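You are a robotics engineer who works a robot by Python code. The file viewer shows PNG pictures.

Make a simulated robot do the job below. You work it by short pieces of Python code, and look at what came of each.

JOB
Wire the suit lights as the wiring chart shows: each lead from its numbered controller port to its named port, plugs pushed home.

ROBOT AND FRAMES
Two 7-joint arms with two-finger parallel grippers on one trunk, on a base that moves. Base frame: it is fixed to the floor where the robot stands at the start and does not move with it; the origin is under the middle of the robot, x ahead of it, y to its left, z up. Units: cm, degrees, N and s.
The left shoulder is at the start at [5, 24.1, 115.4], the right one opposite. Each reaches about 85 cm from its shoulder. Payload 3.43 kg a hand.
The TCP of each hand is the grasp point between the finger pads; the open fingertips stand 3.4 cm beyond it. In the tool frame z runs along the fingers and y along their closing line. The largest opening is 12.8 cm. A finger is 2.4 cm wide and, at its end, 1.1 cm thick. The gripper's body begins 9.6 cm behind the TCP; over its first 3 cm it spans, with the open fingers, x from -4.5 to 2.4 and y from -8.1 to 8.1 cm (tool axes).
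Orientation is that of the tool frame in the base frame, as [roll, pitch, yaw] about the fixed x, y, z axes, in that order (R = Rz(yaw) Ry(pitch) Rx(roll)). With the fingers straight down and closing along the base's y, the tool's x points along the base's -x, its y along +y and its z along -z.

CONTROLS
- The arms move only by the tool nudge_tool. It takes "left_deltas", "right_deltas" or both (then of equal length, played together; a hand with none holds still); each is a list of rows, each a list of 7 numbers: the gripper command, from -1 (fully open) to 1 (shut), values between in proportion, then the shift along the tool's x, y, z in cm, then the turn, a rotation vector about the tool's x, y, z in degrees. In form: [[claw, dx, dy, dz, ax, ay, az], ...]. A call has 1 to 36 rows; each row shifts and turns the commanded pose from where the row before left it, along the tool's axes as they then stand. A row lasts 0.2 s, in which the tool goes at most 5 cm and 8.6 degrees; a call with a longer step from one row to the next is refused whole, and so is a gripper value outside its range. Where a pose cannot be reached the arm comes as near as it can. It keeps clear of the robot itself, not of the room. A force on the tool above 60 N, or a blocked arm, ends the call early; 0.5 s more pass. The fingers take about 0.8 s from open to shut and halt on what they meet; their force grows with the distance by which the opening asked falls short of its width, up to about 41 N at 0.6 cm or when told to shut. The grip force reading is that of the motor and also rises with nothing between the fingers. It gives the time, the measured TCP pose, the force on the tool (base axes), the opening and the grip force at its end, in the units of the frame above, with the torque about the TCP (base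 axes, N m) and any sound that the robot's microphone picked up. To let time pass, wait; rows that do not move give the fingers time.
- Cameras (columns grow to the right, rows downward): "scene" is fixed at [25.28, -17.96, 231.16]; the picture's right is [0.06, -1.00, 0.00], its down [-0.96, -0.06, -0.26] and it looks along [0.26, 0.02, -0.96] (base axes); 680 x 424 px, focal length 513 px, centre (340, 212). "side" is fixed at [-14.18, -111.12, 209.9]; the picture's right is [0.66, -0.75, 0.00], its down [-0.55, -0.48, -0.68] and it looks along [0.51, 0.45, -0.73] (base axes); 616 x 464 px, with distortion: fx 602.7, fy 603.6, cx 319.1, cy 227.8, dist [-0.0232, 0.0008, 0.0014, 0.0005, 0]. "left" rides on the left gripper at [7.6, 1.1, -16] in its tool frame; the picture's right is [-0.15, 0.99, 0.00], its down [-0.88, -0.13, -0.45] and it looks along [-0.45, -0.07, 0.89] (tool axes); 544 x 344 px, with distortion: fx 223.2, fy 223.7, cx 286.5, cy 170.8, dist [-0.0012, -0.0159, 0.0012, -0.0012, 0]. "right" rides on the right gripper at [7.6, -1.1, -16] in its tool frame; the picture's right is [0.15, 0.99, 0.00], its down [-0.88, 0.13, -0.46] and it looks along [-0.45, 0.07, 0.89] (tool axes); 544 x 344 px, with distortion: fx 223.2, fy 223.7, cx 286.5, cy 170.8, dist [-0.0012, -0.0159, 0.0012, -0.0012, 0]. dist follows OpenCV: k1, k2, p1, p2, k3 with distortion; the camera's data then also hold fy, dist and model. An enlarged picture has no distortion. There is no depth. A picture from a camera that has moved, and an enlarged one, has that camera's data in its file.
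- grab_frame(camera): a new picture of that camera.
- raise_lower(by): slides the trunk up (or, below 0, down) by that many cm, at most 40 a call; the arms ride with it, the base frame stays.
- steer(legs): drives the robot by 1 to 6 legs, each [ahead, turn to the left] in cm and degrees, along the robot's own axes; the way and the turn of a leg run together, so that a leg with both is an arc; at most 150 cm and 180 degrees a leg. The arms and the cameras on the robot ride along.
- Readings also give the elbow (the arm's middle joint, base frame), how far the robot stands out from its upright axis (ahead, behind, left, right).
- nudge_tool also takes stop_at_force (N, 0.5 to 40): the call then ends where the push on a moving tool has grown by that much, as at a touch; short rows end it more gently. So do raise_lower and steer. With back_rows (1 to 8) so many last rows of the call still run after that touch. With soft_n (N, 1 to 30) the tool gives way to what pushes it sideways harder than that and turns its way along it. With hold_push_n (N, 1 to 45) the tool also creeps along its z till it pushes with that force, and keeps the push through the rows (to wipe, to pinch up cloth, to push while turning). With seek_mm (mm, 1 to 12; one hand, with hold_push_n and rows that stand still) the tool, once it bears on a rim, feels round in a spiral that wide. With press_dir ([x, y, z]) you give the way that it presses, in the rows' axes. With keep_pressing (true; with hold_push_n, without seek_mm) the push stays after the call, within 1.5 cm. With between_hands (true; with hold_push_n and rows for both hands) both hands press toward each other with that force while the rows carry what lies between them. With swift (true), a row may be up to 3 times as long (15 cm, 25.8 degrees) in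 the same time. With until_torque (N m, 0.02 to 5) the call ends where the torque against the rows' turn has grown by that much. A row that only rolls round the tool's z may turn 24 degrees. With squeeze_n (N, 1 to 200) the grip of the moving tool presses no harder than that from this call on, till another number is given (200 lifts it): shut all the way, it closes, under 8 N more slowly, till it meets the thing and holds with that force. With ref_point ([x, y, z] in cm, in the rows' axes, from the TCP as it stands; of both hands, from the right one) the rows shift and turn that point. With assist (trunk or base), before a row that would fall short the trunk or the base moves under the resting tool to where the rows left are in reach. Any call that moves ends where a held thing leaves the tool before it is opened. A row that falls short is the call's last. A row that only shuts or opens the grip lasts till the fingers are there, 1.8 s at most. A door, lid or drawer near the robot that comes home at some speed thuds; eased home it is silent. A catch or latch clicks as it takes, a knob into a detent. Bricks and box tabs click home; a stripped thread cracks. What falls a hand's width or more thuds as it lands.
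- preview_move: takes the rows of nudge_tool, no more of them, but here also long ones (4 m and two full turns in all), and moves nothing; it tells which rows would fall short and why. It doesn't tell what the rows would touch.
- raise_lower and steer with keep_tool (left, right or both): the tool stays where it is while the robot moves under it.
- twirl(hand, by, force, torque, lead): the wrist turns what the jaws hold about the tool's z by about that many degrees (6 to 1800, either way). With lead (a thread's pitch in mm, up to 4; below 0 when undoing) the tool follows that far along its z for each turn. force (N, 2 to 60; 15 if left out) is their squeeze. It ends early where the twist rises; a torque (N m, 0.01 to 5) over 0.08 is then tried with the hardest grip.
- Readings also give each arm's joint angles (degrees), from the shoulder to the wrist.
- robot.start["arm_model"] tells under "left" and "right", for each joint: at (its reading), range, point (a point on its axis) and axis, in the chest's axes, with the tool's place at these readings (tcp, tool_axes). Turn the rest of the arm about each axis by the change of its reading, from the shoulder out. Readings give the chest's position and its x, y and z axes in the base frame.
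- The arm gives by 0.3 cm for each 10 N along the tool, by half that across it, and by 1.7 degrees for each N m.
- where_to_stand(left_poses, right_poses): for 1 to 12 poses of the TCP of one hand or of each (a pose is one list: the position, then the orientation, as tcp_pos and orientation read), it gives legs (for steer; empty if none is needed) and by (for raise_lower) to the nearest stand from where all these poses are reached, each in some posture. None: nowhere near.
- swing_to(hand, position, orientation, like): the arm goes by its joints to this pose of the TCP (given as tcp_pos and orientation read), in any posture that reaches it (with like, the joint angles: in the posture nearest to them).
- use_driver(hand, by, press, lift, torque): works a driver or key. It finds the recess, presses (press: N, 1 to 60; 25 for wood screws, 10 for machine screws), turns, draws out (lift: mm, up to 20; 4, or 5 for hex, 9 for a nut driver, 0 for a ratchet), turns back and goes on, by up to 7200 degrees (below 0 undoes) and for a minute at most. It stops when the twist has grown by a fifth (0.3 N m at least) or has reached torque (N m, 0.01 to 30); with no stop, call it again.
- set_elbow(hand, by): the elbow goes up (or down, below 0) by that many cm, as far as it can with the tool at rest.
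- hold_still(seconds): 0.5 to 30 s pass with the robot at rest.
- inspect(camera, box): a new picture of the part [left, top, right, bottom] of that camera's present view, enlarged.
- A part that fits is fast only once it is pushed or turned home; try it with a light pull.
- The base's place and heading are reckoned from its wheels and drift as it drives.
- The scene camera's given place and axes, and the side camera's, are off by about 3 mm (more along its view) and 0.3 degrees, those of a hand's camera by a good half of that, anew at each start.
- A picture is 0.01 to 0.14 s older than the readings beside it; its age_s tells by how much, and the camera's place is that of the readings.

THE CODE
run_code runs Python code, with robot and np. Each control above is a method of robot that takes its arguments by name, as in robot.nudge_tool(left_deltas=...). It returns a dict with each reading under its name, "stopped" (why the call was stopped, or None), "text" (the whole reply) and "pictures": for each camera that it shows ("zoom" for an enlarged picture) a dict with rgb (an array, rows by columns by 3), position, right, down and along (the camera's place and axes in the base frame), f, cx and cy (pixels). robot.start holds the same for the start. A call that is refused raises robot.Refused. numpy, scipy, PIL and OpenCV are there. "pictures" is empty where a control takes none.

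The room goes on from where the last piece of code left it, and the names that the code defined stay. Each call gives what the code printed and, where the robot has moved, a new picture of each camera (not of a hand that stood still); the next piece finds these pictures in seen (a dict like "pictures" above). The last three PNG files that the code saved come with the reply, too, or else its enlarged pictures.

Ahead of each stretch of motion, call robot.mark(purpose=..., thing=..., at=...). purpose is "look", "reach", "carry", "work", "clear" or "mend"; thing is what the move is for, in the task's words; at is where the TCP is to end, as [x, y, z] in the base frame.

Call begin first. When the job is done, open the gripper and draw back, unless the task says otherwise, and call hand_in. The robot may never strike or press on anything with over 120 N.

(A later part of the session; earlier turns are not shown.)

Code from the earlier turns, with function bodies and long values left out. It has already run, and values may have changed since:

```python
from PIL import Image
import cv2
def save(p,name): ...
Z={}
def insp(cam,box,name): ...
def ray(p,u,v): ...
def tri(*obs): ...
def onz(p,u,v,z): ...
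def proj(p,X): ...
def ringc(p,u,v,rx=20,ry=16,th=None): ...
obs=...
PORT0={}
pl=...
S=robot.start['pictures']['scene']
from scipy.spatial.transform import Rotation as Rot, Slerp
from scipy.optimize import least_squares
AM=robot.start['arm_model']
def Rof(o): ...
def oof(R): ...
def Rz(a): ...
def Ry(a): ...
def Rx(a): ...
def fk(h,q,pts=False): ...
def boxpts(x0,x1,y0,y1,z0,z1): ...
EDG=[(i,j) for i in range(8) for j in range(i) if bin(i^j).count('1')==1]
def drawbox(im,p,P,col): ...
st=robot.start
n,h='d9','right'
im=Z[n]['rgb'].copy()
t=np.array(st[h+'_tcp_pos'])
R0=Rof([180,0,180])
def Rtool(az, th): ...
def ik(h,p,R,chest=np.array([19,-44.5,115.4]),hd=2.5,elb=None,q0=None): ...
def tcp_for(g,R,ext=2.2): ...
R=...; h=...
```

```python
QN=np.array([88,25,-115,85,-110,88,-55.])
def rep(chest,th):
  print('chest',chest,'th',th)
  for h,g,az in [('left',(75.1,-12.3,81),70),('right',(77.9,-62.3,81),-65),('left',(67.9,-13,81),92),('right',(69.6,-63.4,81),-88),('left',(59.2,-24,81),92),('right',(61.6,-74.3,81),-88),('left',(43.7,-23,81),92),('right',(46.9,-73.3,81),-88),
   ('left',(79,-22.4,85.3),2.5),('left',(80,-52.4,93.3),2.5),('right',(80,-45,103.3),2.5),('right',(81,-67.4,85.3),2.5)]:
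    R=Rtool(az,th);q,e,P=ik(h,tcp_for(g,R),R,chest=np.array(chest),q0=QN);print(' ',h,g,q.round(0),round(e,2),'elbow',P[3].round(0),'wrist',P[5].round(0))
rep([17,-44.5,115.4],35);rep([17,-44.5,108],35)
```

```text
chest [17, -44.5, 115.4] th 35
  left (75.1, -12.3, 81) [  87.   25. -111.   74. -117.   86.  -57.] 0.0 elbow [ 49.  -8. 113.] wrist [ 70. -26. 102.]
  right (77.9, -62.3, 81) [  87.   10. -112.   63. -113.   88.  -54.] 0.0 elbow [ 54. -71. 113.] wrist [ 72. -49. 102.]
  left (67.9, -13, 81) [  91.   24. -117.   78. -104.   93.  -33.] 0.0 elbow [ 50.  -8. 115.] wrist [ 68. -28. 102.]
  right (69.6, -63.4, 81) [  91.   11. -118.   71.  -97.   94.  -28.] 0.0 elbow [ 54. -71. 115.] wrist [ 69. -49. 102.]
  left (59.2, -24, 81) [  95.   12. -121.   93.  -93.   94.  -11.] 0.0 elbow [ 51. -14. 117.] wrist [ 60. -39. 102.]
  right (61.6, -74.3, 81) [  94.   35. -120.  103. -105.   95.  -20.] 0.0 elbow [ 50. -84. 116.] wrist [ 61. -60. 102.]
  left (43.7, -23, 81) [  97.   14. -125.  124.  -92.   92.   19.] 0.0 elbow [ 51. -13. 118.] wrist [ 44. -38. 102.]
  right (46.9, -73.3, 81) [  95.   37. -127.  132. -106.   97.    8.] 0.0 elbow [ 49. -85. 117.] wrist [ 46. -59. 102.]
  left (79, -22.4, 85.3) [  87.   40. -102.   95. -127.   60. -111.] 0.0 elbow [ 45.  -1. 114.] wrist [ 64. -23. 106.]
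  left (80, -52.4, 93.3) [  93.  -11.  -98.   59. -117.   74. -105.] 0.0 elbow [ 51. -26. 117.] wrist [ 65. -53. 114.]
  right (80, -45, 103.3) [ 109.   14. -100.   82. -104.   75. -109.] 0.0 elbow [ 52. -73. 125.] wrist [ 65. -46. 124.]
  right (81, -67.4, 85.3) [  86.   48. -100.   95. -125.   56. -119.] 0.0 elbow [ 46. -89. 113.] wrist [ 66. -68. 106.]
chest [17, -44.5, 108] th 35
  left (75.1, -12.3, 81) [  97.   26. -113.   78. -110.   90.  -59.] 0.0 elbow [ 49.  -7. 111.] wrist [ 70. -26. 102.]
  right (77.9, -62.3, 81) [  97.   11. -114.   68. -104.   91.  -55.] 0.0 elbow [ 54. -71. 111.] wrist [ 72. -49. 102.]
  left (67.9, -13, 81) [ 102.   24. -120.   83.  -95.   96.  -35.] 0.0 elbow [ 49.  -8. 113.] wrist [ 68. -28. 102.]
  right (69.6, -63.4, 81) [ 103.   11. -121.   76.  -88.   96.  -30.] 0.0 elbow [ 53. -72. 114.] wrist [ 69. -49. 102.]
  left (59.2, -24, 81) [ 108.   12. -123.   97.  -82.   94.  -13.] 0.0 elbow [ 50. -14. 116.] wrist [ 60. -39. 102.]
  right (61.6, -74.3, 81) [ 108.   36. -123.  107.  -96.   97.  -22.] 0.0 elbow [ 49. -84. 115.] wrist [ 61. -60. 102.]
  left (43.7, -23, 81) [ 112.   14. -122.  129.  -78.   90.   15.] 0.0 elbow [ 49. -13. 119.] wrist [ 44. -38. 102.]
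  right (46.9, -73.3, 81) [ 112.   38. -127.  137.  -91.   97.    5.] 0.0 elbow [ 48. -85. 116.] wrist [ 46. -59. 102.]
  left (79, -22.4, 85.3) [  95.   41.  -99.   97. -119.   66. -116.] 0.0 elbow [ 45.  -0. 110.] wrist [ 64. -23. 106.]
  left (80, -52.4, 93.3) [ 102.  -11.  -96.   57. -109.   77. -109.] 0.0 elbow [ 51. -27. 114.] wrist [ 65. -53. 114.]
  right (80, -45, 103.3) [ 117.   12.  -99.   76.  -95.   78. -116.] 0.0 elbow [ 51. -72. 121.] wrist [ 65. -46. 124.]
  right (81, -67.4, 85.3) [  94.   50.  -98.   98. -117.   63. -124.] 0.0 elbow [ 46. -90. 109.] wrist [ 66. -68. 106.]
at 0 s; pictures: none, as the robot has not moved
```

```python
def show(r):
    global st
    st=r
    for k in ('stopped','time_s','left_tcp_pos','left_orientation','left_contact_force','left_grip_width','left_grasp_force','left_joint angles','right_tcp_pos','right_orientation','right_contact_force','right_grip_width','right_grasp_force','right_joint angles','robot x, y, heading','chest position'):
        if k in r: print(k,r[k])
robot.mark(purpose='reach',thing='leads in front of the light controller',at=[54,-49,120])
r=robot.steer(legs=[[0,-79],[37.1,0],[14.2,81.5]])
print(r['text']); st=r
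```

```text
time_s: 9.5
left_tcp_pos: [51.91, -50.87, 120.21]
left_orientation: [-179.9, 0.0, -178.9]
left_contact_force: [0.5, -0.4, -0.4]
left_moment: [-0.01, 0.0, 0.03]
left_grip_width: 12.81
left_grasp_force: 0.1
left_joint angles: [135.3, -0.9, -95.0, 70.1, -45.3, 99.9, -106.8]
left_elbow: [41.35, -23.46, 137.0]
right_tcp_pos: [41.3, -80.76, 128.15]
right_orientation: [180.0, 0.1, -178.9]
right_contact_force: [-0.4, 0.1, -0.3]
right_moment: [0.0, 0.01, -0.01]
right_grip_width: 12.79
right_grasp_force: 0.0
right_joint angles: [14.9, 134.5, 24.0, 97.2, -35.5, 115.2, -155.7]
right_elbow: [17.04, -90.99, 137.39]
trunk travel left (down, up): [-32.5, 7.6]
robot x, y, heading: [14.72, -45.07, 1.1]
stands out: [41.3, 28.0, 29.3, 52.9]
chest position: [15.04, -45.41, 115.38]
chest axes: [[0.9998, 0.0178, -0.0001], [-0.0178, 0.9998, -0.0001], [0.0001, 0.0001, 1.0]]
at 10 s; pictures: scene, right, left, side
```

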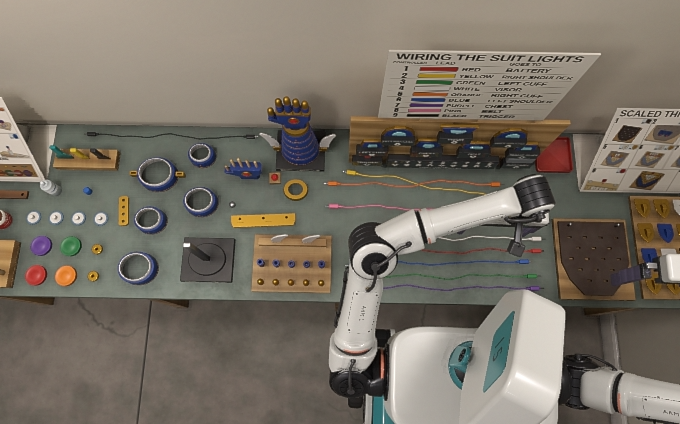

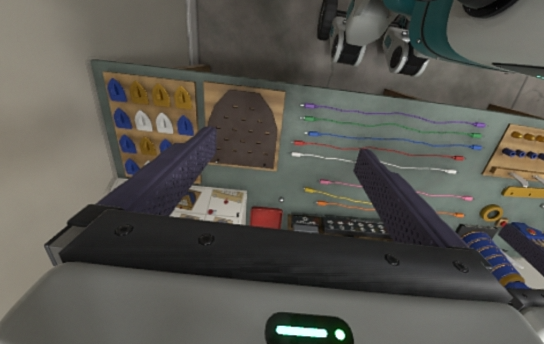

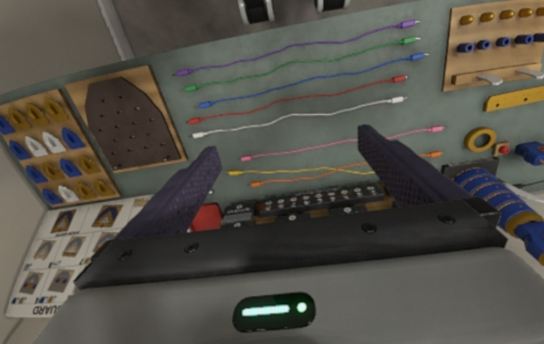

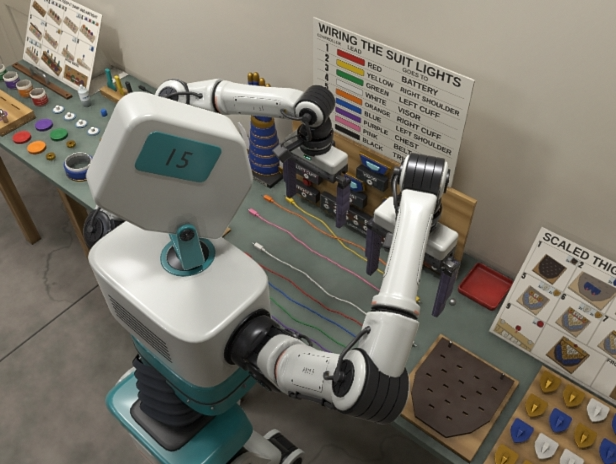

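```python
insp('left',[350,10,460,100],'l1'); insp('left',[160,60,270,150],'l2'); insp('left',[225,160,385,230],'l3')
```

```text
at 10 s; pictures: l1.png, l2.png, l3.png
```

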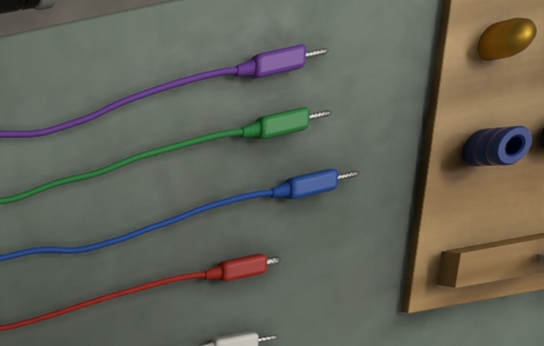

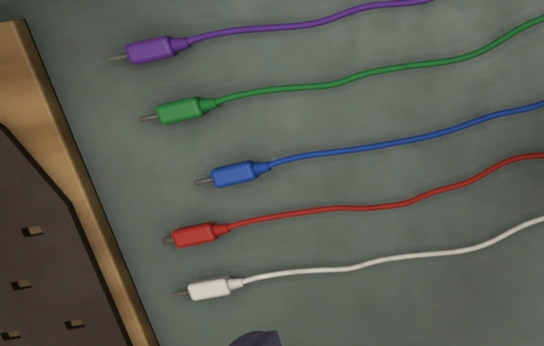

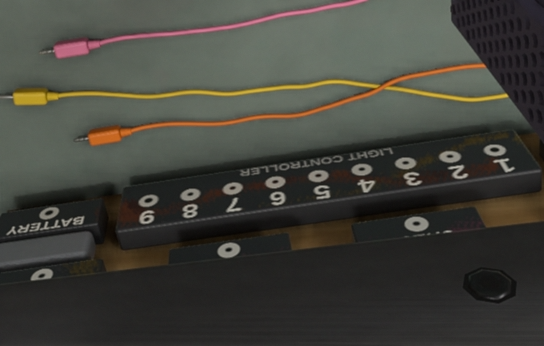

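```python
insp('right',[275,95,385,205],'r1'); insp('right',[410,110,510,225],'r2'); insp('left',[380,85,470,170],'l4')
```

```text
at 10 s; pictures: r1.png, r2.png, l4.png
```

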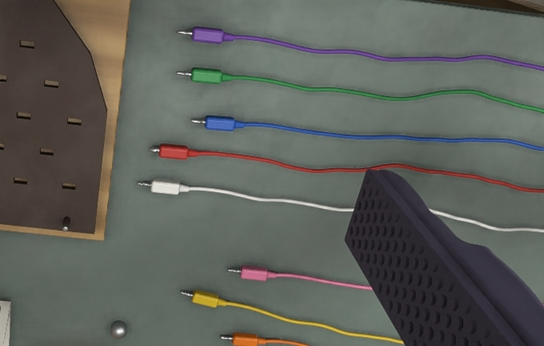

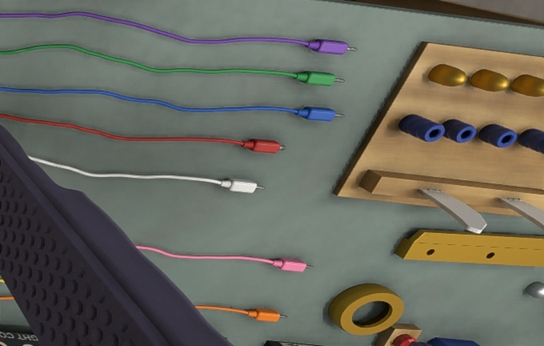

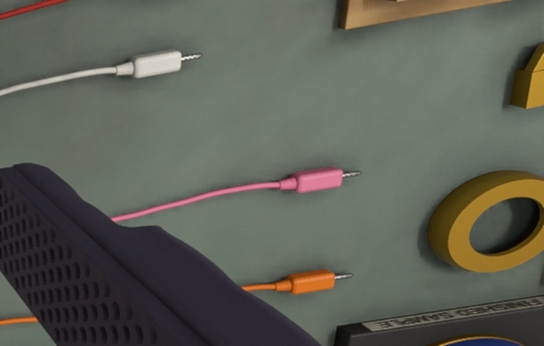

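```python
CAMOF={}
for n in Z:
    CAMOF[n]={'s':'scene','d':'side','l':'left','r':'right'}[n[0]]
OBS=[]  # (point name, picture name, u, v, sigma)
for k,o in obs.items():
    for n,u,v in o:
        cu,cv_,a=ringc(Z[n],u,v,rx=21,ry=9 if n[0]=='s' else 17); OBS.append((k,n,cu,cv_,0.4))
for k,o in pl.items():
    for n,u,v in o: OBS.append((k,n,u,v,1.2))
for k,u,v in [('1',495,150),('2',451,156),('3',406,163),('4',362,169),('5',318,176),('6',275,182),('7',232,188),('8',190,194),('9',148,201),('BATTERY',48,213),('BELT',228,250),('CHEST',416,224)]:
    cu,cv_,a=ringc(Z['l3'],u,v,rx=14,ry=8); OBS.append((k,'l3',cu,cv_,0.4))
for n,lst in {'l1':[('puL',280,60),('grL',284,122),('blL',313,184),('redL',244,267)],'l2':[('puR',150,50),('grR',180,110),('blR',234,173),('redR',194,235),('whR',209,288)],
 'l3':[('pinkR',71,48),('yelR',30,97),('orR',105,135)],'l4':[('whL',157,63),('pinkL',319,180),('orL',312,281)],
 'r1':[('puR',208,35),('grR',207,76),('blR',220,123),('redR',173,151),('whR',165,187),('pinkR',254,273),('yelR',205,299)],
 'r2':[('puL',333,47),('grL',320,78),('blL',320,114),('redL',266,146),('whL',243,186),('pinkL',293,265),('orL',267,315)]}.items():
    for k,u,v in lst: OBS.append((k,n,u,v,1.2))
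PN=list(obs.keys()); GN=list(pl.keys())
MOUNT={'left':(np.array([7.6,1.1,-16]),),'right':(np.array([7.6,-1.1,-16]),)}
def corr(p,c,e):
    # camera picture with its mounting error e (3 shifts in cm, 3 turns in deg, in the camera's own axes)
    A=np.array([p['right'],p['down'],p['along']]).T
    U,_,Vt=np.linalg.svd(A);A=U@Vt
    B=A@Rot.from_rotvec(np.radians(e[3:])).as_matrix()
    q=dict(p);q['position']=np.array(p['position'])+A@e[:3];q['right'],q['down'],q['along']=B.T
    return q
for n in('l1','l3','r1'): print(n,{a:b for a,b in Z[n].items() if a!='rgb'})
print({a:b for a,b in seen['left'].items() if a!='rgb'})
def board_uh(X):
    d=np.array(X)-PORT0['5'];return d@np.array([np.sin(np.radians(2.52)),-np.cos(np.radians(2.52)),0]),d[2]
for k in PN: print(k,np.round(board_uh(PORT0[k]),2))
```

```text
l1 {'position': array([ 44.27, -49.99, 136.19]), 'right': array([ 0.1287,  0.9917, -0.0038]), 'down': array([ 0.8822, -0.1127,  0.4573]), 'along': array([ 0.4531, -0.0622, -0.8893]), 'f': 816.5, 'cx': -171.5, 'cy': 604.7, 'age_s': 0.035}
l3 {'position': array([ 44.27, -49.99, 136.19]), 'right': array([ 0.1287,  0.9917, -0.0038]), 'down': array([ 0.8822, -0.1127,  0.4573]), 'along': array([ 0.4531, -0.0622, -0.8893]), 'f': 757.7, 'cx': 208.6, 'cy': 90.8, 'age_s': 0.035}
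r1 {'position': array([ 33.73, -82.16, 143.99]), 'right': array([-1.643e-01,  9.864e-01,  7.000e-04]), 'down': array([0.8777, 0.1459, 0.4566]), 'along': array([ 0.4503,  0.0756, -0.8897]), 'f': 699.8, 'cx': 134.7, 'cy': 238.4, 'age_s': 0.024}
{'position': array([ 44.27, -49.99, 136.19]), 'right': array([ 0.1287,  0.9917, -0.0038]), 'down': array([ 0.8822, -0.1127,  0.4573]), 'along': array([ 0.4531, -0.0622, -0.8893]), 'f': 223.2, 'cx': 286.5, 'cy': 170.8, 'fy': 223.7, 'dist': array([-0.0012, -0.0159,  0.0012, -0.0012,  0.    ]), 'model': 'radial', 'age_s': 0.035}
TRIGGER [-22.52  -0.43]
LCUFF [-21.52   7.54]
LSH [-15.    15.55]
CHEST [-6.    7.65]
VISOR [ 0.02 17.62]
BELT [7.5  7.72]
RSH [15.01 15.74]
RCUFF [21.48  7.81]
BATTERY [22.46 -0.13]
1 [-14.02  -0.09]
2 [-10.5   -0.06]
3 [-6.99 -0.02]
4 [-3.49 -0.01]
5 [0. 0.]
6 [3.5  0.03]
7 [7.   0.05]
8 [10.5   0.07]
9 [14.   0.1]
at 10 s; pictures: none, as the robot has not moved
```

```python
UH={'TRIGGER':(-22.5,-0.3),'LCUFF':(-21.5,7.7),'LSH':(-15,15.7),'CHEST':(-6,7.7),'VISOR':(0,17.7),'BELT':(7.5,7.7),'RSH':(15,15.7),'RCUFF':(21.5,7.7),'BATTERY':(22.5,-0.3)}
for i in range(9): UH[str(i+1)]=(-14+3.5*i,0)
def portpos(k,B):
    u,h=UH[k];a=np.radians(B[3]);return np.array([B[0]+u*np.sin(a),B[1]-u*np.cos(a),B[2]+h])
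PL0={k:tri(*[(Z[n],u,v) for n,u,v in o])[0] for k,o in pl.items()}
def bundle(verbose=True):
    groups={}
    for k,n,u,v,s in OBS:
        if CAMOF[n] in('left','right'): groups.setdefault(tuple(np.round(Z[n]['position'],2)),len(groups))
    G=len(groups);names=[k for k in PL0]
    def unpack(x):
        d={'B':x[:4],'zp':x[4],'odo':x[5:8],'scene':x[8:14],'side':x[14:20],'left':x[20:26],'right':x[26:32]}
        d['pl']={k:np.array([x[32+2*i],x[33+2*i],x[4]]) for i,k in enumerate(names)}
        d['g']=x[32+2*len(names):].reshape(-1,6);return d
    def cam(n,d):
        c=CAMOF[n];e=d[c].copy()
        if c in('left','right'): e=e+d['g'][groups[tuple(np.round(Z[n]['position'],2))]]
        q=corr(Z[n],c,e)
        if c in('scene','side'):
            Q=Rz(d['odo'][2]);o=np.array([15,-45,0.])
            q['position']=Q@(q['position']-o)+o+np.array([*d['odo'][:2],0])
            for a in('right','down','along'): q[a]=Q@q[a]
        return q
    def f(x):
        d=unpack(x);C={n:cam(n,d) for n in set(o[1] for o in OBS)};r=[]
        for k,n,u,v,s in OBS:
            X=portpos(k,d['B']) if k in UH else d['pl'][k]
            r+=list((proj(C[n],X)-[u,v])/s)
        for c in('scene','side'): r+=list(d[c]/[.3,.3,.5,.3,.3,.3])
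        for c in('left','right'): r+=list(d[c]/[.17,.17,.25,.17,.17,.17])
        r+=list(d['odo']/[2,2,2]);r+=list((d['g']/[.03,.03,.03,.06,.06,.06]).ravel())
        return np.array(r)
    x0=np.r_[81.38,-44.94,85.68,2.5,81.1,np.zeros(27),np.concatenate([PL0[k][:2] for k in names]),np.zeros(6*G)]
    s=least_squares(f,x0,method='lm');d=unpack(s.x);cov=np.linalg.inv(s.jac.T@s.jac);sd=np.sqrt(np.diag(cov))
    d['cam']=lambda n:cam(n,d);d['res']=s.fun
    if verbose:
        print('rms',np.sqrt((s.fun**2).mean()).round(2),'B',d['B'].round(2),'sd',sd[:5].round(2),'zp',round(d['zp'],2),'odo',d['odo'].round(2))
        for c in('scene','side','left','right'): print(c,d[c].round(2))
        rr=s.fun[:2*len(OBS)].reshape(-1,2)
        print('worst',[(OBS[i][0],OBS[i][1],rr[i].round(1).tolist()) for i in np.argsort(-np.abs(rr).max(1))[:4]])
    return d
BA=bundle()
for k,v in BA['pl'].items(): print(k,v.round(2))
```

```text
rms 0.31 B [ 79.19 -45.65  85.24   2.64] sd [0.17 0.17 0.17 0.14 0.17] zp 80.89 odo [-2.28 -0.54 -0.25]
scene [ 0.11 -0.    0.54 -0.1  -0.08 -0.25]
side [-0.14 -0.03 -0.19 -0.05  0.07 -0.01]
left [ 0.08  0.1  -0.17 -0.06  0.08  0.06]
right [-0.06 -0.09  0.1   0.06 -0.05 -0.05]
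worst [('orL', 'l4', [-0.9, 0.2]), ('orL', 'd3', [-0.9, -0.7]), ('1', 's1', [0.8, 0.1]), ('3', 's1', [-0.8, 0.3])]
yelL [ 76.71 -18.59  80.89]
orL [ 72.77 -13.06  80.89]
pinkL [ 65.62 -13.8   80.89]
whL [ 56.97 -24.7   80.89]
redL [ 52.29 -24.67  80.89]
blL [ 48.03 -21.01  80.89]
grL [ 44.54 -23.15  80.89]
puL [ 41.41 -23.73  80.89]
orR [ 75.78 -63.    80.89]
yelR [ 71.32 -68.43  80.89]
pinkR [ 67.43 -64.12  80.89]
whR [ 59.43 -74.98  80.89]
redR [ 55.74 -74.84  80.89]
blR [ 52.24 -71.09  80.89]
grR [ 48.15 -73.27  80.89]
puR [ 44.63 -73.94  80.89]
at 10 s; pictures: none, as the robot has not moved
```

```python
TH=38.0
H=('left','right')
def pose(h,r=None):
    r=r or st
    return np.array(r[h+'_tcp_pos'],float),Rof(r[h+'_orientation'])
def claw(w): return float(np.clip(1-2*w/12.8,-1,1))
def ang(A,B): return np.degrees(np.linalg.norm(Rot.from_matrix(A.T@B).as_rotvec()))
def dense(wps,blend=True,M=400):
    # wps: list of (p,R); polyline with rounded corners, sampled densely
    P=[];Q=[]
    for (p0,R0_),(p1,R1) in zip(wps[:-1],wps[1:]):
        n=max(2,int(40*max(np.linalg.norm(p1-p0)/4.5,ang(R0_,R1)/8.0)))
        s=np.linspace(0,1,n,endpoint=False);sl=Slerp([0,1],Rot.from_matrix([R0_,R1]))
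        P+=list(p0+(p1-p0)*s[:,None]);Q+=list(sl(s).as_quat())
    P.append(wps[-1][0]);Q.append(Rot.from_matrix(wps[-1][1]).as_quat())
    P=np.array(P);Q=np.array(Q)
    for i in range(1,len(Q)):
        if Q[i]@Q[i-1]<0: Q[i]*=-1
    if blend and len(wps)>2:
        k=min(24,len(P)//3)
        def sm(A):
            E=np.r_[2*A[0]-A[k:0:-1],A,2*A[-1]-A[-2:-k-2:-1]]
            w=np.hanning(2*k+3)[1:-1];w/=w.sum()
            return np.array([np.convolve(E[:,j],w,'valid') for j in range(A.shape[1])]).T
        P=sm(P);Q=sm(Q)
    return P,Q/np.linalg.norm(Q,axis=1)[:,None]
def arclen(P,Q,v,w):
    a=np.degrees(np.linalg.norm((Rot.from_quat(Q[:-1]).inv()*Rot.from_quat(Q[1:])).as_rotvec(),axis=1))
    return np.r_[0,np.cumsum(np.maximum(np.linalg.norm(np.diff(P,axis=0),axis=1)/v,a/w)+1e-9)]
def prof(n,ramp=2):
    v=np.ones(n)
    for i in range(min(ramp,n)):
        f=(i+1)/(ramp+1);v[i]=min(v[i],f);v[n-1-i]=min(v[n-1-i],f)
    return np.cumsum(v)/v.sum(),v.sum()
def need(wps,v=4.0,w=8.0):
    P,Q=dense(wps);L=arclen(P,Q,v,w)[-1];n=1
    while prof(n)[1]<L: n+=1
    return n
def sample(wps,n,v=4.0,w=8.0):
    P,Q=dense(wps);s=arclen(P,Q,v,w);t=prof(n)[0]*s[-1]
    return [(np.array([np.interp(x,s,P[:,j]) for j in range(3)]),Rot.from_quat([np.interp(x,s,Q[:,j]) for j in range(4)]).as_matrix()) for x in t]
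def torows(start,poses,g):
    rows=[];p,R=start
    for i,(q,B) in enumerate(poses):
        rows.append([float(g[i] if np.ndim(g) else g),*map(float,R.T@(q-p)),*map(float,np.degrees(Rot.from_matrix(R.T@B).as_rotvec()))]);p,R=q,B
    return rows
def plan(paths,g,v=4.0,w=8.0,n=None):
    W={h:[pose(h)]+list(x) for h,x in paths.items()}
    n=n or max(need(x,v,w) for x in W.values())
    return {h+'_deltas':torows(W[h][0],sample(W[h],n,v,w),g[h] if isinstance(g,dict) else g) for h in W}
def brief(r,hs=H):
    global st
    st={**st,**{k:v for k,v in r.items() if k!='pictures'}}
    print('t',r['time_s'],'stopped:',r['stopped'])
    for h in hs:
        print(' ',h,r[h+'_tcp_pos'],r[h+'_orientation'],'F',r[h+'_contact_force'],'w',r[h+'_grip_width'],r[h+'_grasp_force'],'q',np.round(r[h+'_joint angles']).astype(int).tolist())
    known=('time_s','left_','right_','trunk travel','robot x','stands out','chest')
    for l in r['text'].split('\n'):
        if not l.startswith(known): print('  >',l)
    return r
s_,c_=np.sin(np.radians(TH)),np.cos(np.radians(TH))
A_FRONT=3.4*s_+1.2*c_; LOW=1.2*s_+3.4*c_
def grasp_pose(front,az_plug,az_hand=None,ztab=80.35,clear=0.08,shift=0,margin=0.3):
    # front: xy of the plug body's front face
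    az_hand=az_plug if az_hand is None else az_hand
    dp=Rz(az_plug)[:,0];dh=Rz(az_hand)[:,0]
    G=np.array([front[0],front[1],0])-2.0*dp
    p=G-(A_FRONT+margin-2.0)*dh+shift*Rz(az_hand)[:,1];p[2]=ztab+clear+LOW
    return p,Rtool(az_hand,TH)
def uh(X,B=None):
    B=BA['B'] if B is None else B;a=np.radians(B[3]);d=np.array(X)-B[:3]
    return np.stack([d@[np.sin(a),-np.cos(a),0],-(d@[np.cos(a),np.sin(a),0]),d[...,2]],-1)
def bpt(u,d,h,B=None):
    B=BA['B'] if B is None else B;a=np.radians(B[3])
    return B[:3]+u*np.array([np.sin(a),-np.cos(a),0])-d*np.array([np.cos(a),np.sin(a),0])+[0,0,h]
def handpts(p,R,w=2.4):
    return np.r_[boxpts(-2.4,2.4,-6.2,6.2,-14,-9.6),boxpts(-4.5,-2.4,-1.8,1.8,-14,-10),boxpts(-1.2,1.2,-w/2-1.1,w/2+1.1,0,3.4),boxpts(-1.3,1.3,-w/2-1.7,w/2+1.7,-9.6,0),boxpts(-4,4,-4,4,-27,-14)]@R.T+p
C=BA['cam']
for n,pts in (('l1',[(274,193),(291,188),(338,179),(357,174)]),('l4',[(275,286),(291,284),(334,278),(353,275)]),('l3',[(133,131),(121,133),(89,138),(76,140)])):
    X=np.array([onz(C(n),u,v,80.89) for u,v in pts]);d=X[-1]-X[0];print(n,np.linalg.norm(np.diff(X,axis=0),axis=1).round(2),np.degrees(np.arctan2(d[1],d[0])).round(1))
gL=grasp_pose(BA['pl']['orL']+1.3*Rz(92.6)[:,0],92.6,74.6,shift=0.3);gR=grasp_pose(BA['pl']['orR']+1.3*Rz(-87.4)[:,0],-87.4,-65.4,shift=-0.3)
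for g in(gL,gR): print(g[0].round(2),oof(g[1]).round(1),'min d',uh(handpts(*g,3))[:,1].min().round(2))
up=lambda g,z,dx=0:(g[0]+[dx,0,z],g[1])
hL,hR=up(gL,5,-1.5),up(gR,5,-1.5)
rows=plan({'left':[hL],'right':[hR]},claw(3.0));print(len(rows['left_deltas']))
print(robot.preview_move(**rows)['text'])
```

```text
l1 [1.   2.75 1.1 ] 94.8
l4 [1.04 2.79 1.22] 91.8
l3 [1.05 2.8  1.14] -87.1
[ 72.15 -14.97  83.85] [-180.    38.  -105.4] min d 0.97
[ 74.92 -61.21  83.85] [180.   38.  114.6] min d 0.74
16
right hand would fall short: row 12, 13, 14, 15, 16 (row 12: joint 1, 2 at its end (1 is at the shoulder); short by 3.4 cm and 5.0 degrees; another posture of the arm reaches the last pose; with assist the robot looks for a place from which the rows are in reach)
at 10 s; pictures: scene, side
```

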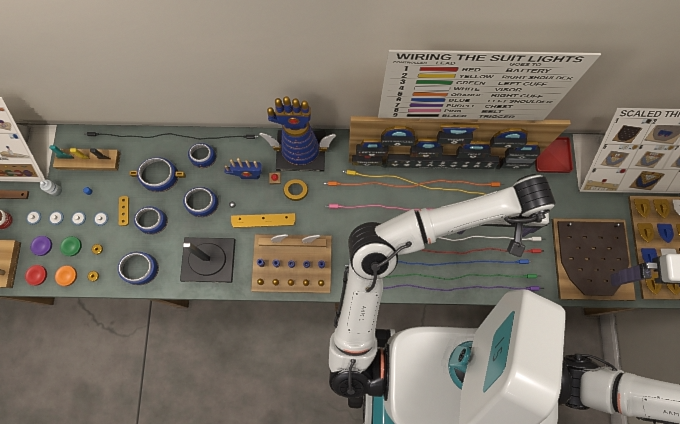

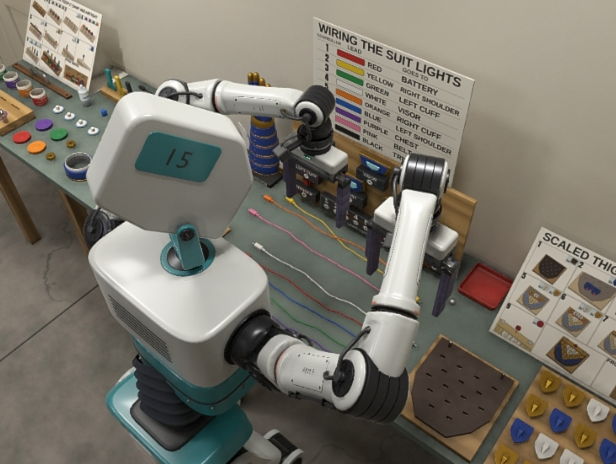

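```python
def chest(): 
    A=np.array(st['chest axes']);return np.array(st['chest position']),np.degrees(np.arctan2(A[0][1],A[0][0]))
ch,hd=chest()
def fkw(h,q):
    ch,hd=chest();a,B,P=fk(h,q,True);Cc=Rz(hd);return Cc@a+ch,Cc@B,P@Cc.T+ch
print(fkw('right',st['right_joint angles'])[0],st['right_tcp_pos'])
sw=(gR[0]+[-9,-2,12],gR[1])
q1,e,P=ik('right',*sw,chest=ch,hd=hd,q0=QN);print(q1.round(0),e)
q0=np.array(st['right_joint angles'])
for s in np.linspace(0,1,11):
    a,B,P=fkw('right',q0+(q1-q0)*s);print(round(s,1),'tcp',a.round(0),'z',B[:,2].round(1),'elbow',P[3].round(0),'wrist',P[5].round(0))
```

```text
[ 41.29927263 -80.7846288  128.07233086] [41.3, -80.76, 128.15]
[ 113.   15. -121.   96.  -93.   94.  -39.] 0.00027826001698896336
0.0 tcp [ 41. -81. 128.] z [ 0. -0. -1.] elbow [ 17. -91. 137.] wrist [ 41. -81. 152.]
0.1 tcp [ 42. -87. 124.] z [ 0.   0.2 -1. ] elbow [ 16. -95. 132.] wrist [ 41. -91. 147.]
0.2 tcp [ 44. -90. 118.] z [ 0.1  0.3 -0.9] elbow [ 17. -99. 125.] wrist [ 43. -98. 140.]
0.3 tcp [ 47. -89. 111.] z [ 0.   0.4 -0.9] elbow [  20. -100.  120.] wrist [  47. -100.  132.]
0.4 tcp [ 51. -86. 105.] z [-0.1  0.5 -0.9] elbow [  24. -100.  115.] wrist [ 52. -97. 125.]
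0.5 tcp [ 54. -80. 100.] z [-0.2  0.5 -0.9] elbow [ 30. -99. 112.] wrist [ 58. -91. 121.]
0.6 tcp [ 57. -74.  97.] z [-0.2  0.4 -0.9] elbow [ 36. -96. 112.] wrist [ 62. -82. 119.]
0.7 tcp [ 58. -68.  95.] z [-0.2  0.2 -1. ] elbow [ 42. -92. 114.] wrist [ 64. -72. 118.]
0.8 tcp [ 60. -64.  94.] z [-0.2 -0.1 -1. ] elbow [ 46. -87. 117.] wrist [ 64. -62. 117.]
0.9 tcp [ 62. -63.  94.] z [ 0.  -0.3 -0.9] elbow [ 49. -81. 121.] wrist [ 62. -55. 116.]
1.0 tcp [ 66. -63.  96.] z [ 0.3 -0.6 -0.8] elbow [ 49. -75. 126.] wrist [ 60. -50. 114.]
at 10 s; pictures: none, as the robot has not moved
```

```python
robot.mark(purpose='reach',thing='orange lead, left plug',at=gL[0].tolist())
r=brief(robot.nudge_tool(**plan({'left':[hL]},claw(3.0))))
robot.mark(purpose='reach',thing='orange lead, right plug',at=gR[0].tolist())
r=brief(robot.swing_to(hand='right',position=sw[0].tolist(),orientation=oof(sw[1]).tolist(),like=q1.tolist()))
print(r['chest position'])
```

```text
t 13.0 stopped: None
  left [70.65, -14.64, 89.01] [-180.0, 38.0, -105.4] F [-0.2, 0.1, -0.7] w 2.95 0.0 q [103, 24, -126, 83, -103, 86, -48]
  right [41.3, -80.77, 128.14] [180.0, 0.1, -178.9] F [0.4, 0.1, 0.3] w 12.79 0.1 q [15, 134, 24, 97, -36, 115, -156]
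  > left joints allow a turn about the tool's z of: [120.0, -240.0]
t 17.6 stopped: None
  left [70.64, -14.65, 89.03] [-180.0, 38.0, -105.5] F [-0.2, 0.1, 0.4] w 2.95 0.1 q [103, 24, -126, 83, -103, 87, -48]
  right [66.01, -63.14, 95.83] [-179.8, 38.1, 114.4] F [0.2, 0.2, -0.1] w 12.79 0.1 q [112, 15, -120, 95, -94, 96, -40]
[15.03, -45.41, 115.4]
at 18 s; pictures: scene, right, left, side
```

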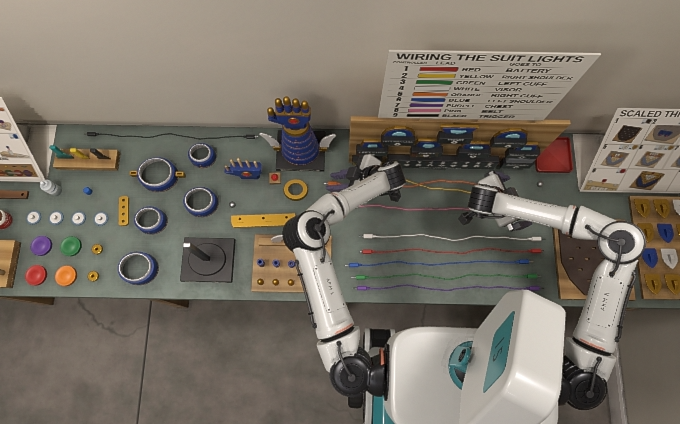

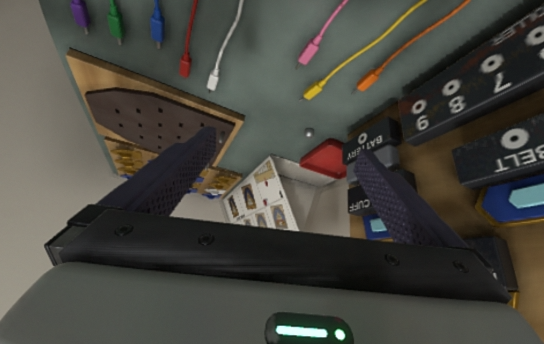

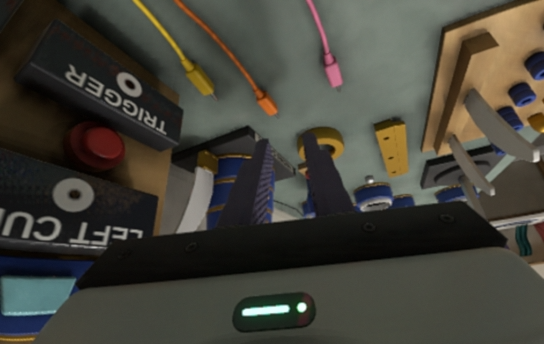

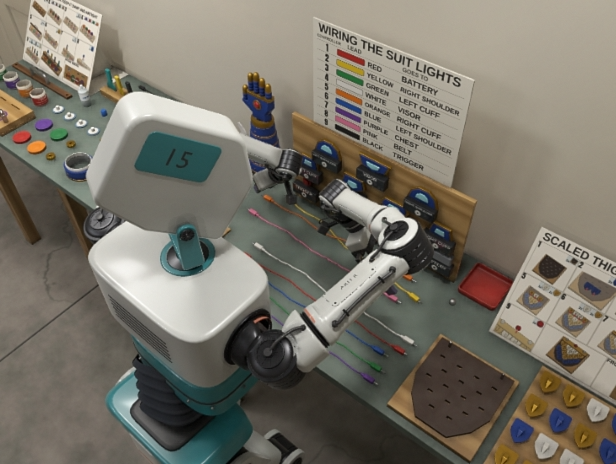

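```python
def insp(cam,box,name,sv=True):
    box=[int(round(b)) for b in box]
    r=robot.inspect(camera=cam,box=box); p=r['pictures']['zoom']; Z[name]=p; CAMOF[name]=cam
    if sv: save(p,name+'.png')
    return p
insp('left',[170,40,350,125],'l5'); insp('left',[225,72,316,129],'l6'); insp('right',[285,30,395,110],'r3')
insp('left',[30,50,190,220],'l7',False);insp('right',[335,40,544,170],'r4',False);insp('right',[60,0,240,110],'r5',False)
```

```text
at 18 s; pictures: l5.png, l6.png, r3.png
```

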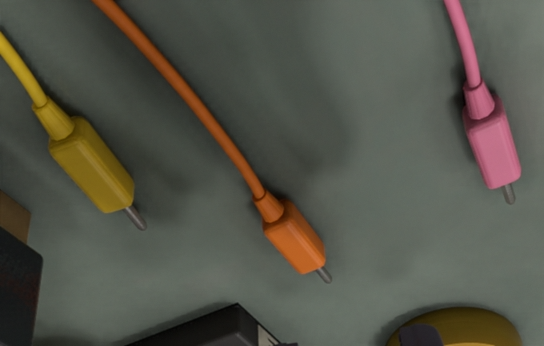

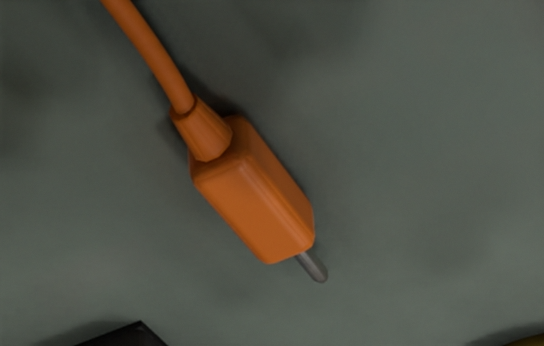

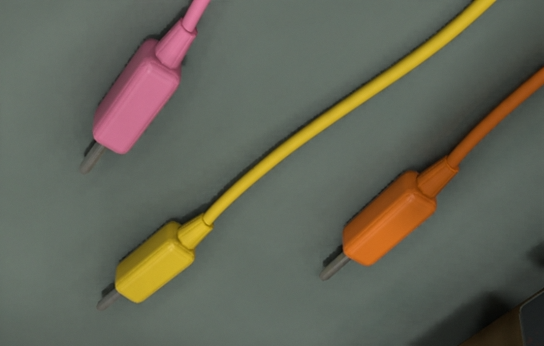

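```python
from scipy.spatial import ConvexHull
from scipy import ndimage as ndi
def projN(p,X):
    d=np.asarray(X,float)-np.array(p['position']);z=d@p['along']
    return np.stack([p['cx']+p['f']*(d@p['right'])/z,p['cy']+p.get('fy',p['f'])*(d@p['down'])/z],-1)
_sp=np.array([[np.cos(a)*np.cos(b),np.cos(a)*np.sin(b),np.sin(a)] for a in np.linspace(0,np.pi/2,4) for b in np.linspace(0,np.pi/2,4)])
def rbox(L,W,Hh,r):
    return np.concatenate([(np.array([L/2-r,W/2-r,Hh/2-r])+r*_sp)*[i,j,k] for i in(-1,1) for j in(-1,1) for k in(-1,1)])
_c=np.linspace(0,2*np.pi,16,endpoint=False)
def cone(x0,r0,x1,r1): return np.r_[np.c_[np.full(16,x0),r0*np.cos(_c),r0*np.sin(_c)],np.c_[np.full(16,x1),r1*np.cos(_c),r1*np.sin(_c)]]
def hull(q): return q[ConvexHull(q).vertices]
def hsample(q,n=72):
    h=hull(q);c=q.mean(0);e=np.roll(h,-1,0)-h;s=np.r_[0,np.cumsum(np.linalg.norm(e,axis=1))]
    t=np.linspace(0,s[-1],n,endpoint=False);i=np.searchsorted(s,t,'right')-1
    P=h[i]+e[i]*((t-s[i])/(s[i+1]-s[i]))[:,None];N=np.c_[e[i,1],-e[i,0]];N/=np.linalg.norm(N,axis=1)[:,None]
    return P,N
def inside(poly,P): return np.array([cv2.pointPolygonTest(poly.astype(np.float32),(float(a),float(b)),True) for a,b in P])
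def colmask(rgb,col):
    f=cv2.GaussianBlur(rgb.astype(np.float32),(0,0),0.8)+8;s=f.sum(2,keepdims=True);n=f/s
    r,g,b=n[...,0],n[...,1],n[...,2];v=s[...,0]/3
    return {'or':(r-b-0.16)/0.2,'yel':((r+g)/2-b-0.14)/0.2,'pink':(r-g-0.07)/0.1,'red':(r-g-0.14)/0.2,'bl':(b-r-0.13)/0.15,'gr':(g-(r+b)/2-0.12)/0.1,'pu':((b+r)/2-g-0.05)/0.1,'wh':(v-135)/40,'bk':(48-v)/15}[col]
DIM=[2.8,1.3,1.1,0.25]
def edges(p,m,X,R,dim,rng,occl=None):
    # edge points of the colour mask near the model's outline
    P,N=hsample(projN(p,rbox(*dim)@R.T+X))
    sr=hull(projN(p,cone(-dim[0]/2+0.1,0.5,-dim[0]/2-2.5,0.45)@R.T+X));ok=inside(sr,P)<-1
    for o in(occl or []): ok&=inside(o,P)<-3
    t=np.arange(-rng,rng+.01,0.5);E=[]
    for a,nn in zip(P[ok],N[ok]):
        q=a+t[:,None]*nn
        if q.min()<1 or q[:,0].max()>m.shape[1]-2 or q[:,1].max()>m.shape[0]-2: continue
        v=ndi.map_coordinates(m,[q[:,1],q[:,0]],order=1);i=np.where((v[:-1]>0)&(v[1:]<=0))[0]
        if len(i): 
            i=i[np.argmin(abs(t[i]))];E.append(a+nn*(t[i]+0.5*v[i]/(v[i]-v[i+1])))
    return np.array(E).reshape(-1,2)
def hdist(q,E):
    eq=ConvexHull(q).equations;return (E@eq[:,:2].T+eq[:,2]).max(1)
def fitplug(views,col,X0,az0,freez=False,freedim=False,draw=None):
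    x=np.r_[X0,az0,DIM];idx=[0,1,3]+([2] if freez else [])+([4,5,6,7] if freedim else [])
    M=[colmask(p['rgb'],col) for p in views]
    for rng in(0.7,0.4,0.2,0.12):
        Es=[edges(p,m,x[:3],Rz(x[3]),x[4:],max(3,rng*p['f']/np.linalg.norm(x[:3]-p['position']))) for p,m in zip(views,M)]
        def f(y):
            z=x.copy();z[idx]=y;V=rbox(*z[4:])@Rz(z[3]).T+z[:3]
            return np.concatenate([hdist(projN(p,V),E) for p,E in zip(views,Es) if len(E)])
        s=least_squares(f,x[idx],loss='soft_l1',f_scale=1.0,diff_step=None);x[idx]=s.x
    if draw is not None:
        for p,E,im in zip(views,Es,draw):
            drawplug(im,p,x[:3],Rz(x[3]),x[4:])
    return x,float(np.median(abs(s.fun))),len(s.fun)
def drawplug(im,p,X,R,dim=None,col=(0,255,255)):
    dim=DIM if dim is None else dim
    for V in(rbox(*dim),cone(-dim[0]/2,0.42,-dim[0]/2-1.0,0.28),cone(dim[0]/2,0.175,dim[0]/2+1.25,0.175)):
        cv2.polylines(im,[np.round(hull(projN(p,V@R.T+X))*16).astype(np.int32)],True,col,1,cv2.LINE_AA,4)
def CC(n): return corr(Z[n],CAMOF[n],BA[CAMOF[n]]) if CAMOF[n] in H else BA['cam'](n)
ims={n:Z[n]['rgb'].copy() for n in('l5','l6','r3')}
for k,col,n,az in(('orL','or','l6',92),('yelL','yel','l5',83),('pinkL','pink','l5',92),('orR','or','r3',-87),('yelR','yel','r3',-96),('pinkR','pink','r3',-87)):
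    x,e,m=fitplug([CC(n)],col,BA['pl'][k],az,freedim=True,draw=[ims[n]]);print(k,x.round(2),round(e,2),m,'delta',(x[:3]-BA['pl'][k]).round(2))
for n in ims: Image.fromarray(ims[n]).resize((1088,692)).save('o_'+n+'.png')
```

```text
orL [ 72.45 -13.23  80.89  92.88   2.77   1.16   1.22   0.27] 0.2 59 delta [-0.31 -0.17  0.  ]
yelL [ 76.33 -18.64  80.89  84.3    2.76   1.19   1.23   0.29] 0.09 61 delta [-0.38 -0.05  0.  ]
pinkL [ 65.36 -14.08  80.89  92.91   2.64   1.21   1.46   0.33] 0.13 59 delta [-0.26 -0.28  0.  ]
orR [ 75.86 -62.61  80.89 -86.46   2.83   1.23   1.22   0.32] 0.09 62 delta [0.07 0.39 0.  ]
yelR [ 71.41 -67.99  80.89 -96.22   2.8    1.2    1.23   0.29] 0.06 61 delta [0.09 0.44 0.  ]
pinkR [ 67.53 -63.69  80.89 -87.81   2.8    1.2    1.24   0.3 ] 0.08 61 delta [0.1  0.43 0.  ]
at 18 s; pictures: o_l5.png, o_l6.png, o_r3.png
```

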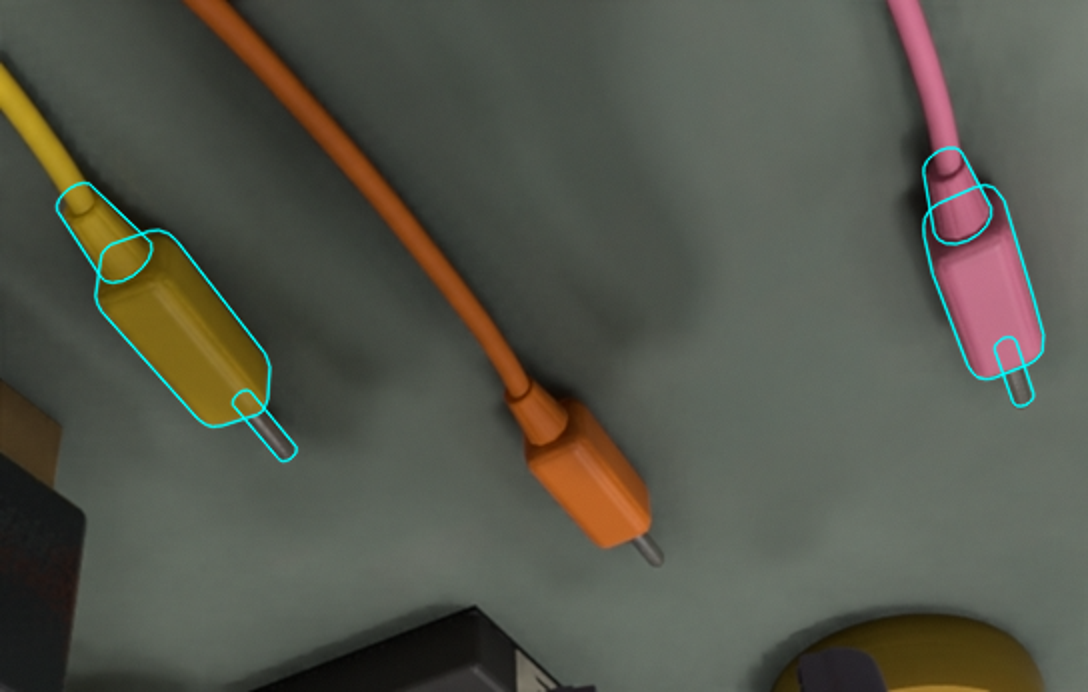

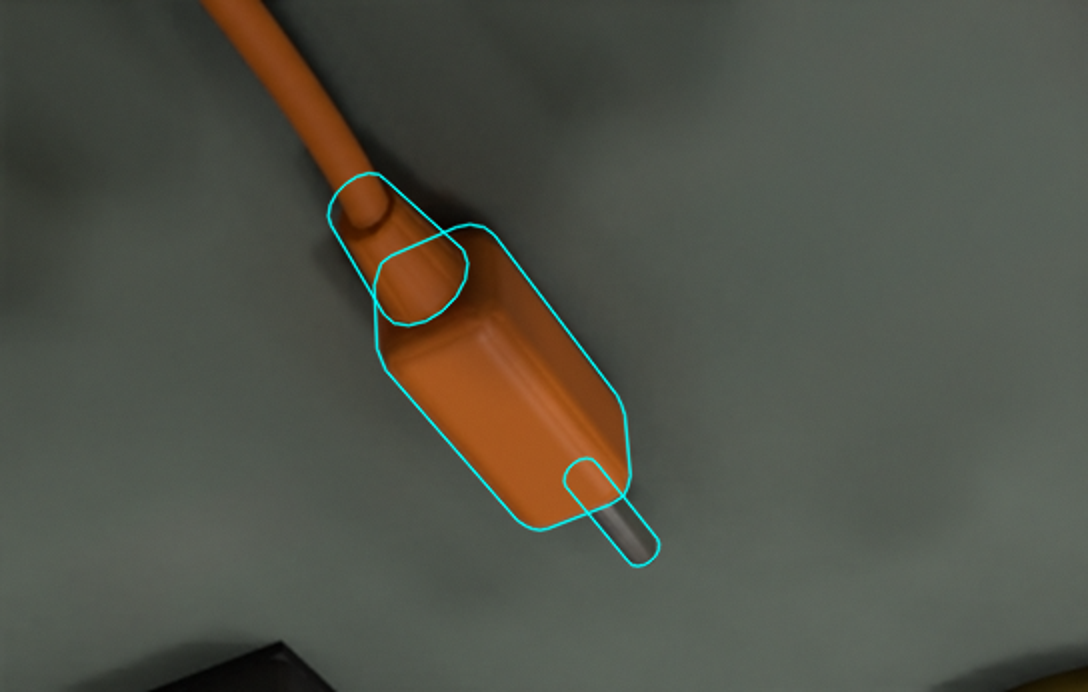

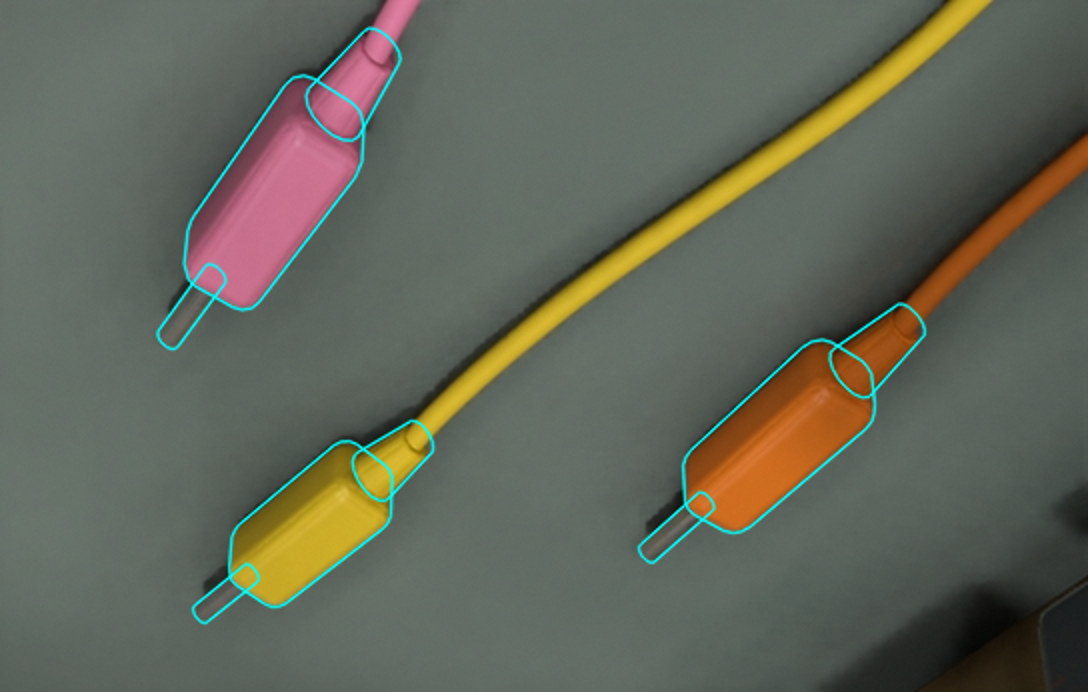

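```python
DIM=[2.8,1.2,1.2,0.28]
def fitring(p,k,r0=0.75,draw=None,freer=False,B=None):
    g=cv2.GaussianBlur(p['rgb'].astype(np.float32).min(2),(0,0),0.7);u,h=UH[k];x=np.array([u,h,r0])
    a=np.linspace(0,2*np.pi,48,endpoint=False)
    def pts(uu,hh): 
        b=bpt(0,0,0,B);return b+np.multiply.outer(uu,bpt(1,0,0,B)-b)+np.multiply.outer(hh,[0,0,1.])
    def samp(uu,hh):
        q=projN(p,pts(uu,hh));return ndi.map_coordinates(g,[q[...,1],q[...,0]],order=1,cval=0)
    c=projN(p,pts(np.array(u),np.array(h)))
    if not(8<c[0]<g.shape[1]-8 and 8<c[1]<g.shape[0]-8) or (pts(np.array(u),np.array(h))-p['position'])@p['along']<3: return None
    best=None
    for du in np.arange(-.7,.71,.1):
        for dh in np.arange(-.7,.71,.1):
            sc=np.mean(samp(u+du+.55*np.cos(a),h+dh+.55*np.sin(a)))-np.mean(samp(u+du+.95*np.cos(a),h+dh+.95*np.sin(a)))
            if best is None or sc>best[0]: best=(sc,du,dh)
    x[:2]+=best[1:]
    if best[0]<12: return None
    for rng in(0.25,0.15):
        t=np.arange(-rng,rng,0.01)+x[2];V=samp(x[0]+np.outer(np.cos(a),t),x[1]+np.outer(np.sin(a),t))
        hi=np.percentile(V[:,0],75);lo=np.percentile(V[:,-1],30);E=[]
        for aa,v in zip(a,V):
            w=v-(hi+lo)/2;i=np.where((w[:-1]>0)&(w[1:]<=0))[0]
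            if len(i)==1 and abs(v[0]-hi)<.3*(hi-lo) and abs(v[-1]-lo)<.3*(hi-lo):
                rr=t[i[0]]+0.01*w[i[0]]/(w[i[0]]-w[i[0]+1]);E.append([x[0]+rr*np.cos(aa),x[1]+rr*np.sin(aa)])
        if len(E)<16: return None
        E=np.array(E);n=3 if freer else 2
        s=least_squares(lambda y:np.linalg.norm(E-y[:2],axis=1)-(y[2] if freer else r0),x[:n],loss='soft_l1',f_scale=0.02);x[:n]=s.x
    if draw is not None:
        cv2.polylines(draw,[np.round(projN(p,pts(x[0]+x[2]*np.cos(a),x[1]+x[2]*np.sin(a)))*16).astype(np.int32)],True,(255,0,0),1,cv2.LINE_AA,4)
    X=pts(np.array(x[0]),np.array(x[1]))
    return dict(X=X,uv=projN(p,X),duh=x[:2]-[u,h],r=x[2],n=len(E),e=float(np.median(abs(s.fun))))
for n in('l7','r4'):
    im=Z[n]['rgb'].copy()
    for k in UH:
        o=fitring(CC(n),k,draw=im,freer=True)
        if o: print(n,k,o['duh'].round(2),round(o['r'],3),o['n'],round(o['e'],3))
    Image.fromarray(im).resize((1088,692)).save('o_'+n+'.png')
```

```text
l7 TRIGGER [-0.18 -0.34] 0.834 48 0.003
l7 LCUFF [-0.15 -0.22] 0.83 48 0.002
r4 BELT [-0.42  0.08] 0.811 48 0.001
r4 BATTERY [-0.52  0.13] 0.815 48 0.003
r4 7 [-0.41  0.13] 0.807 48 0.003
r4 8 [-0.43  0.13] 0.808 48 0.003
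r4 9 [-0.45  0.13] 0.809 48 0.004
at 18 s; pictures: o_l7.png, o_r4.png
```

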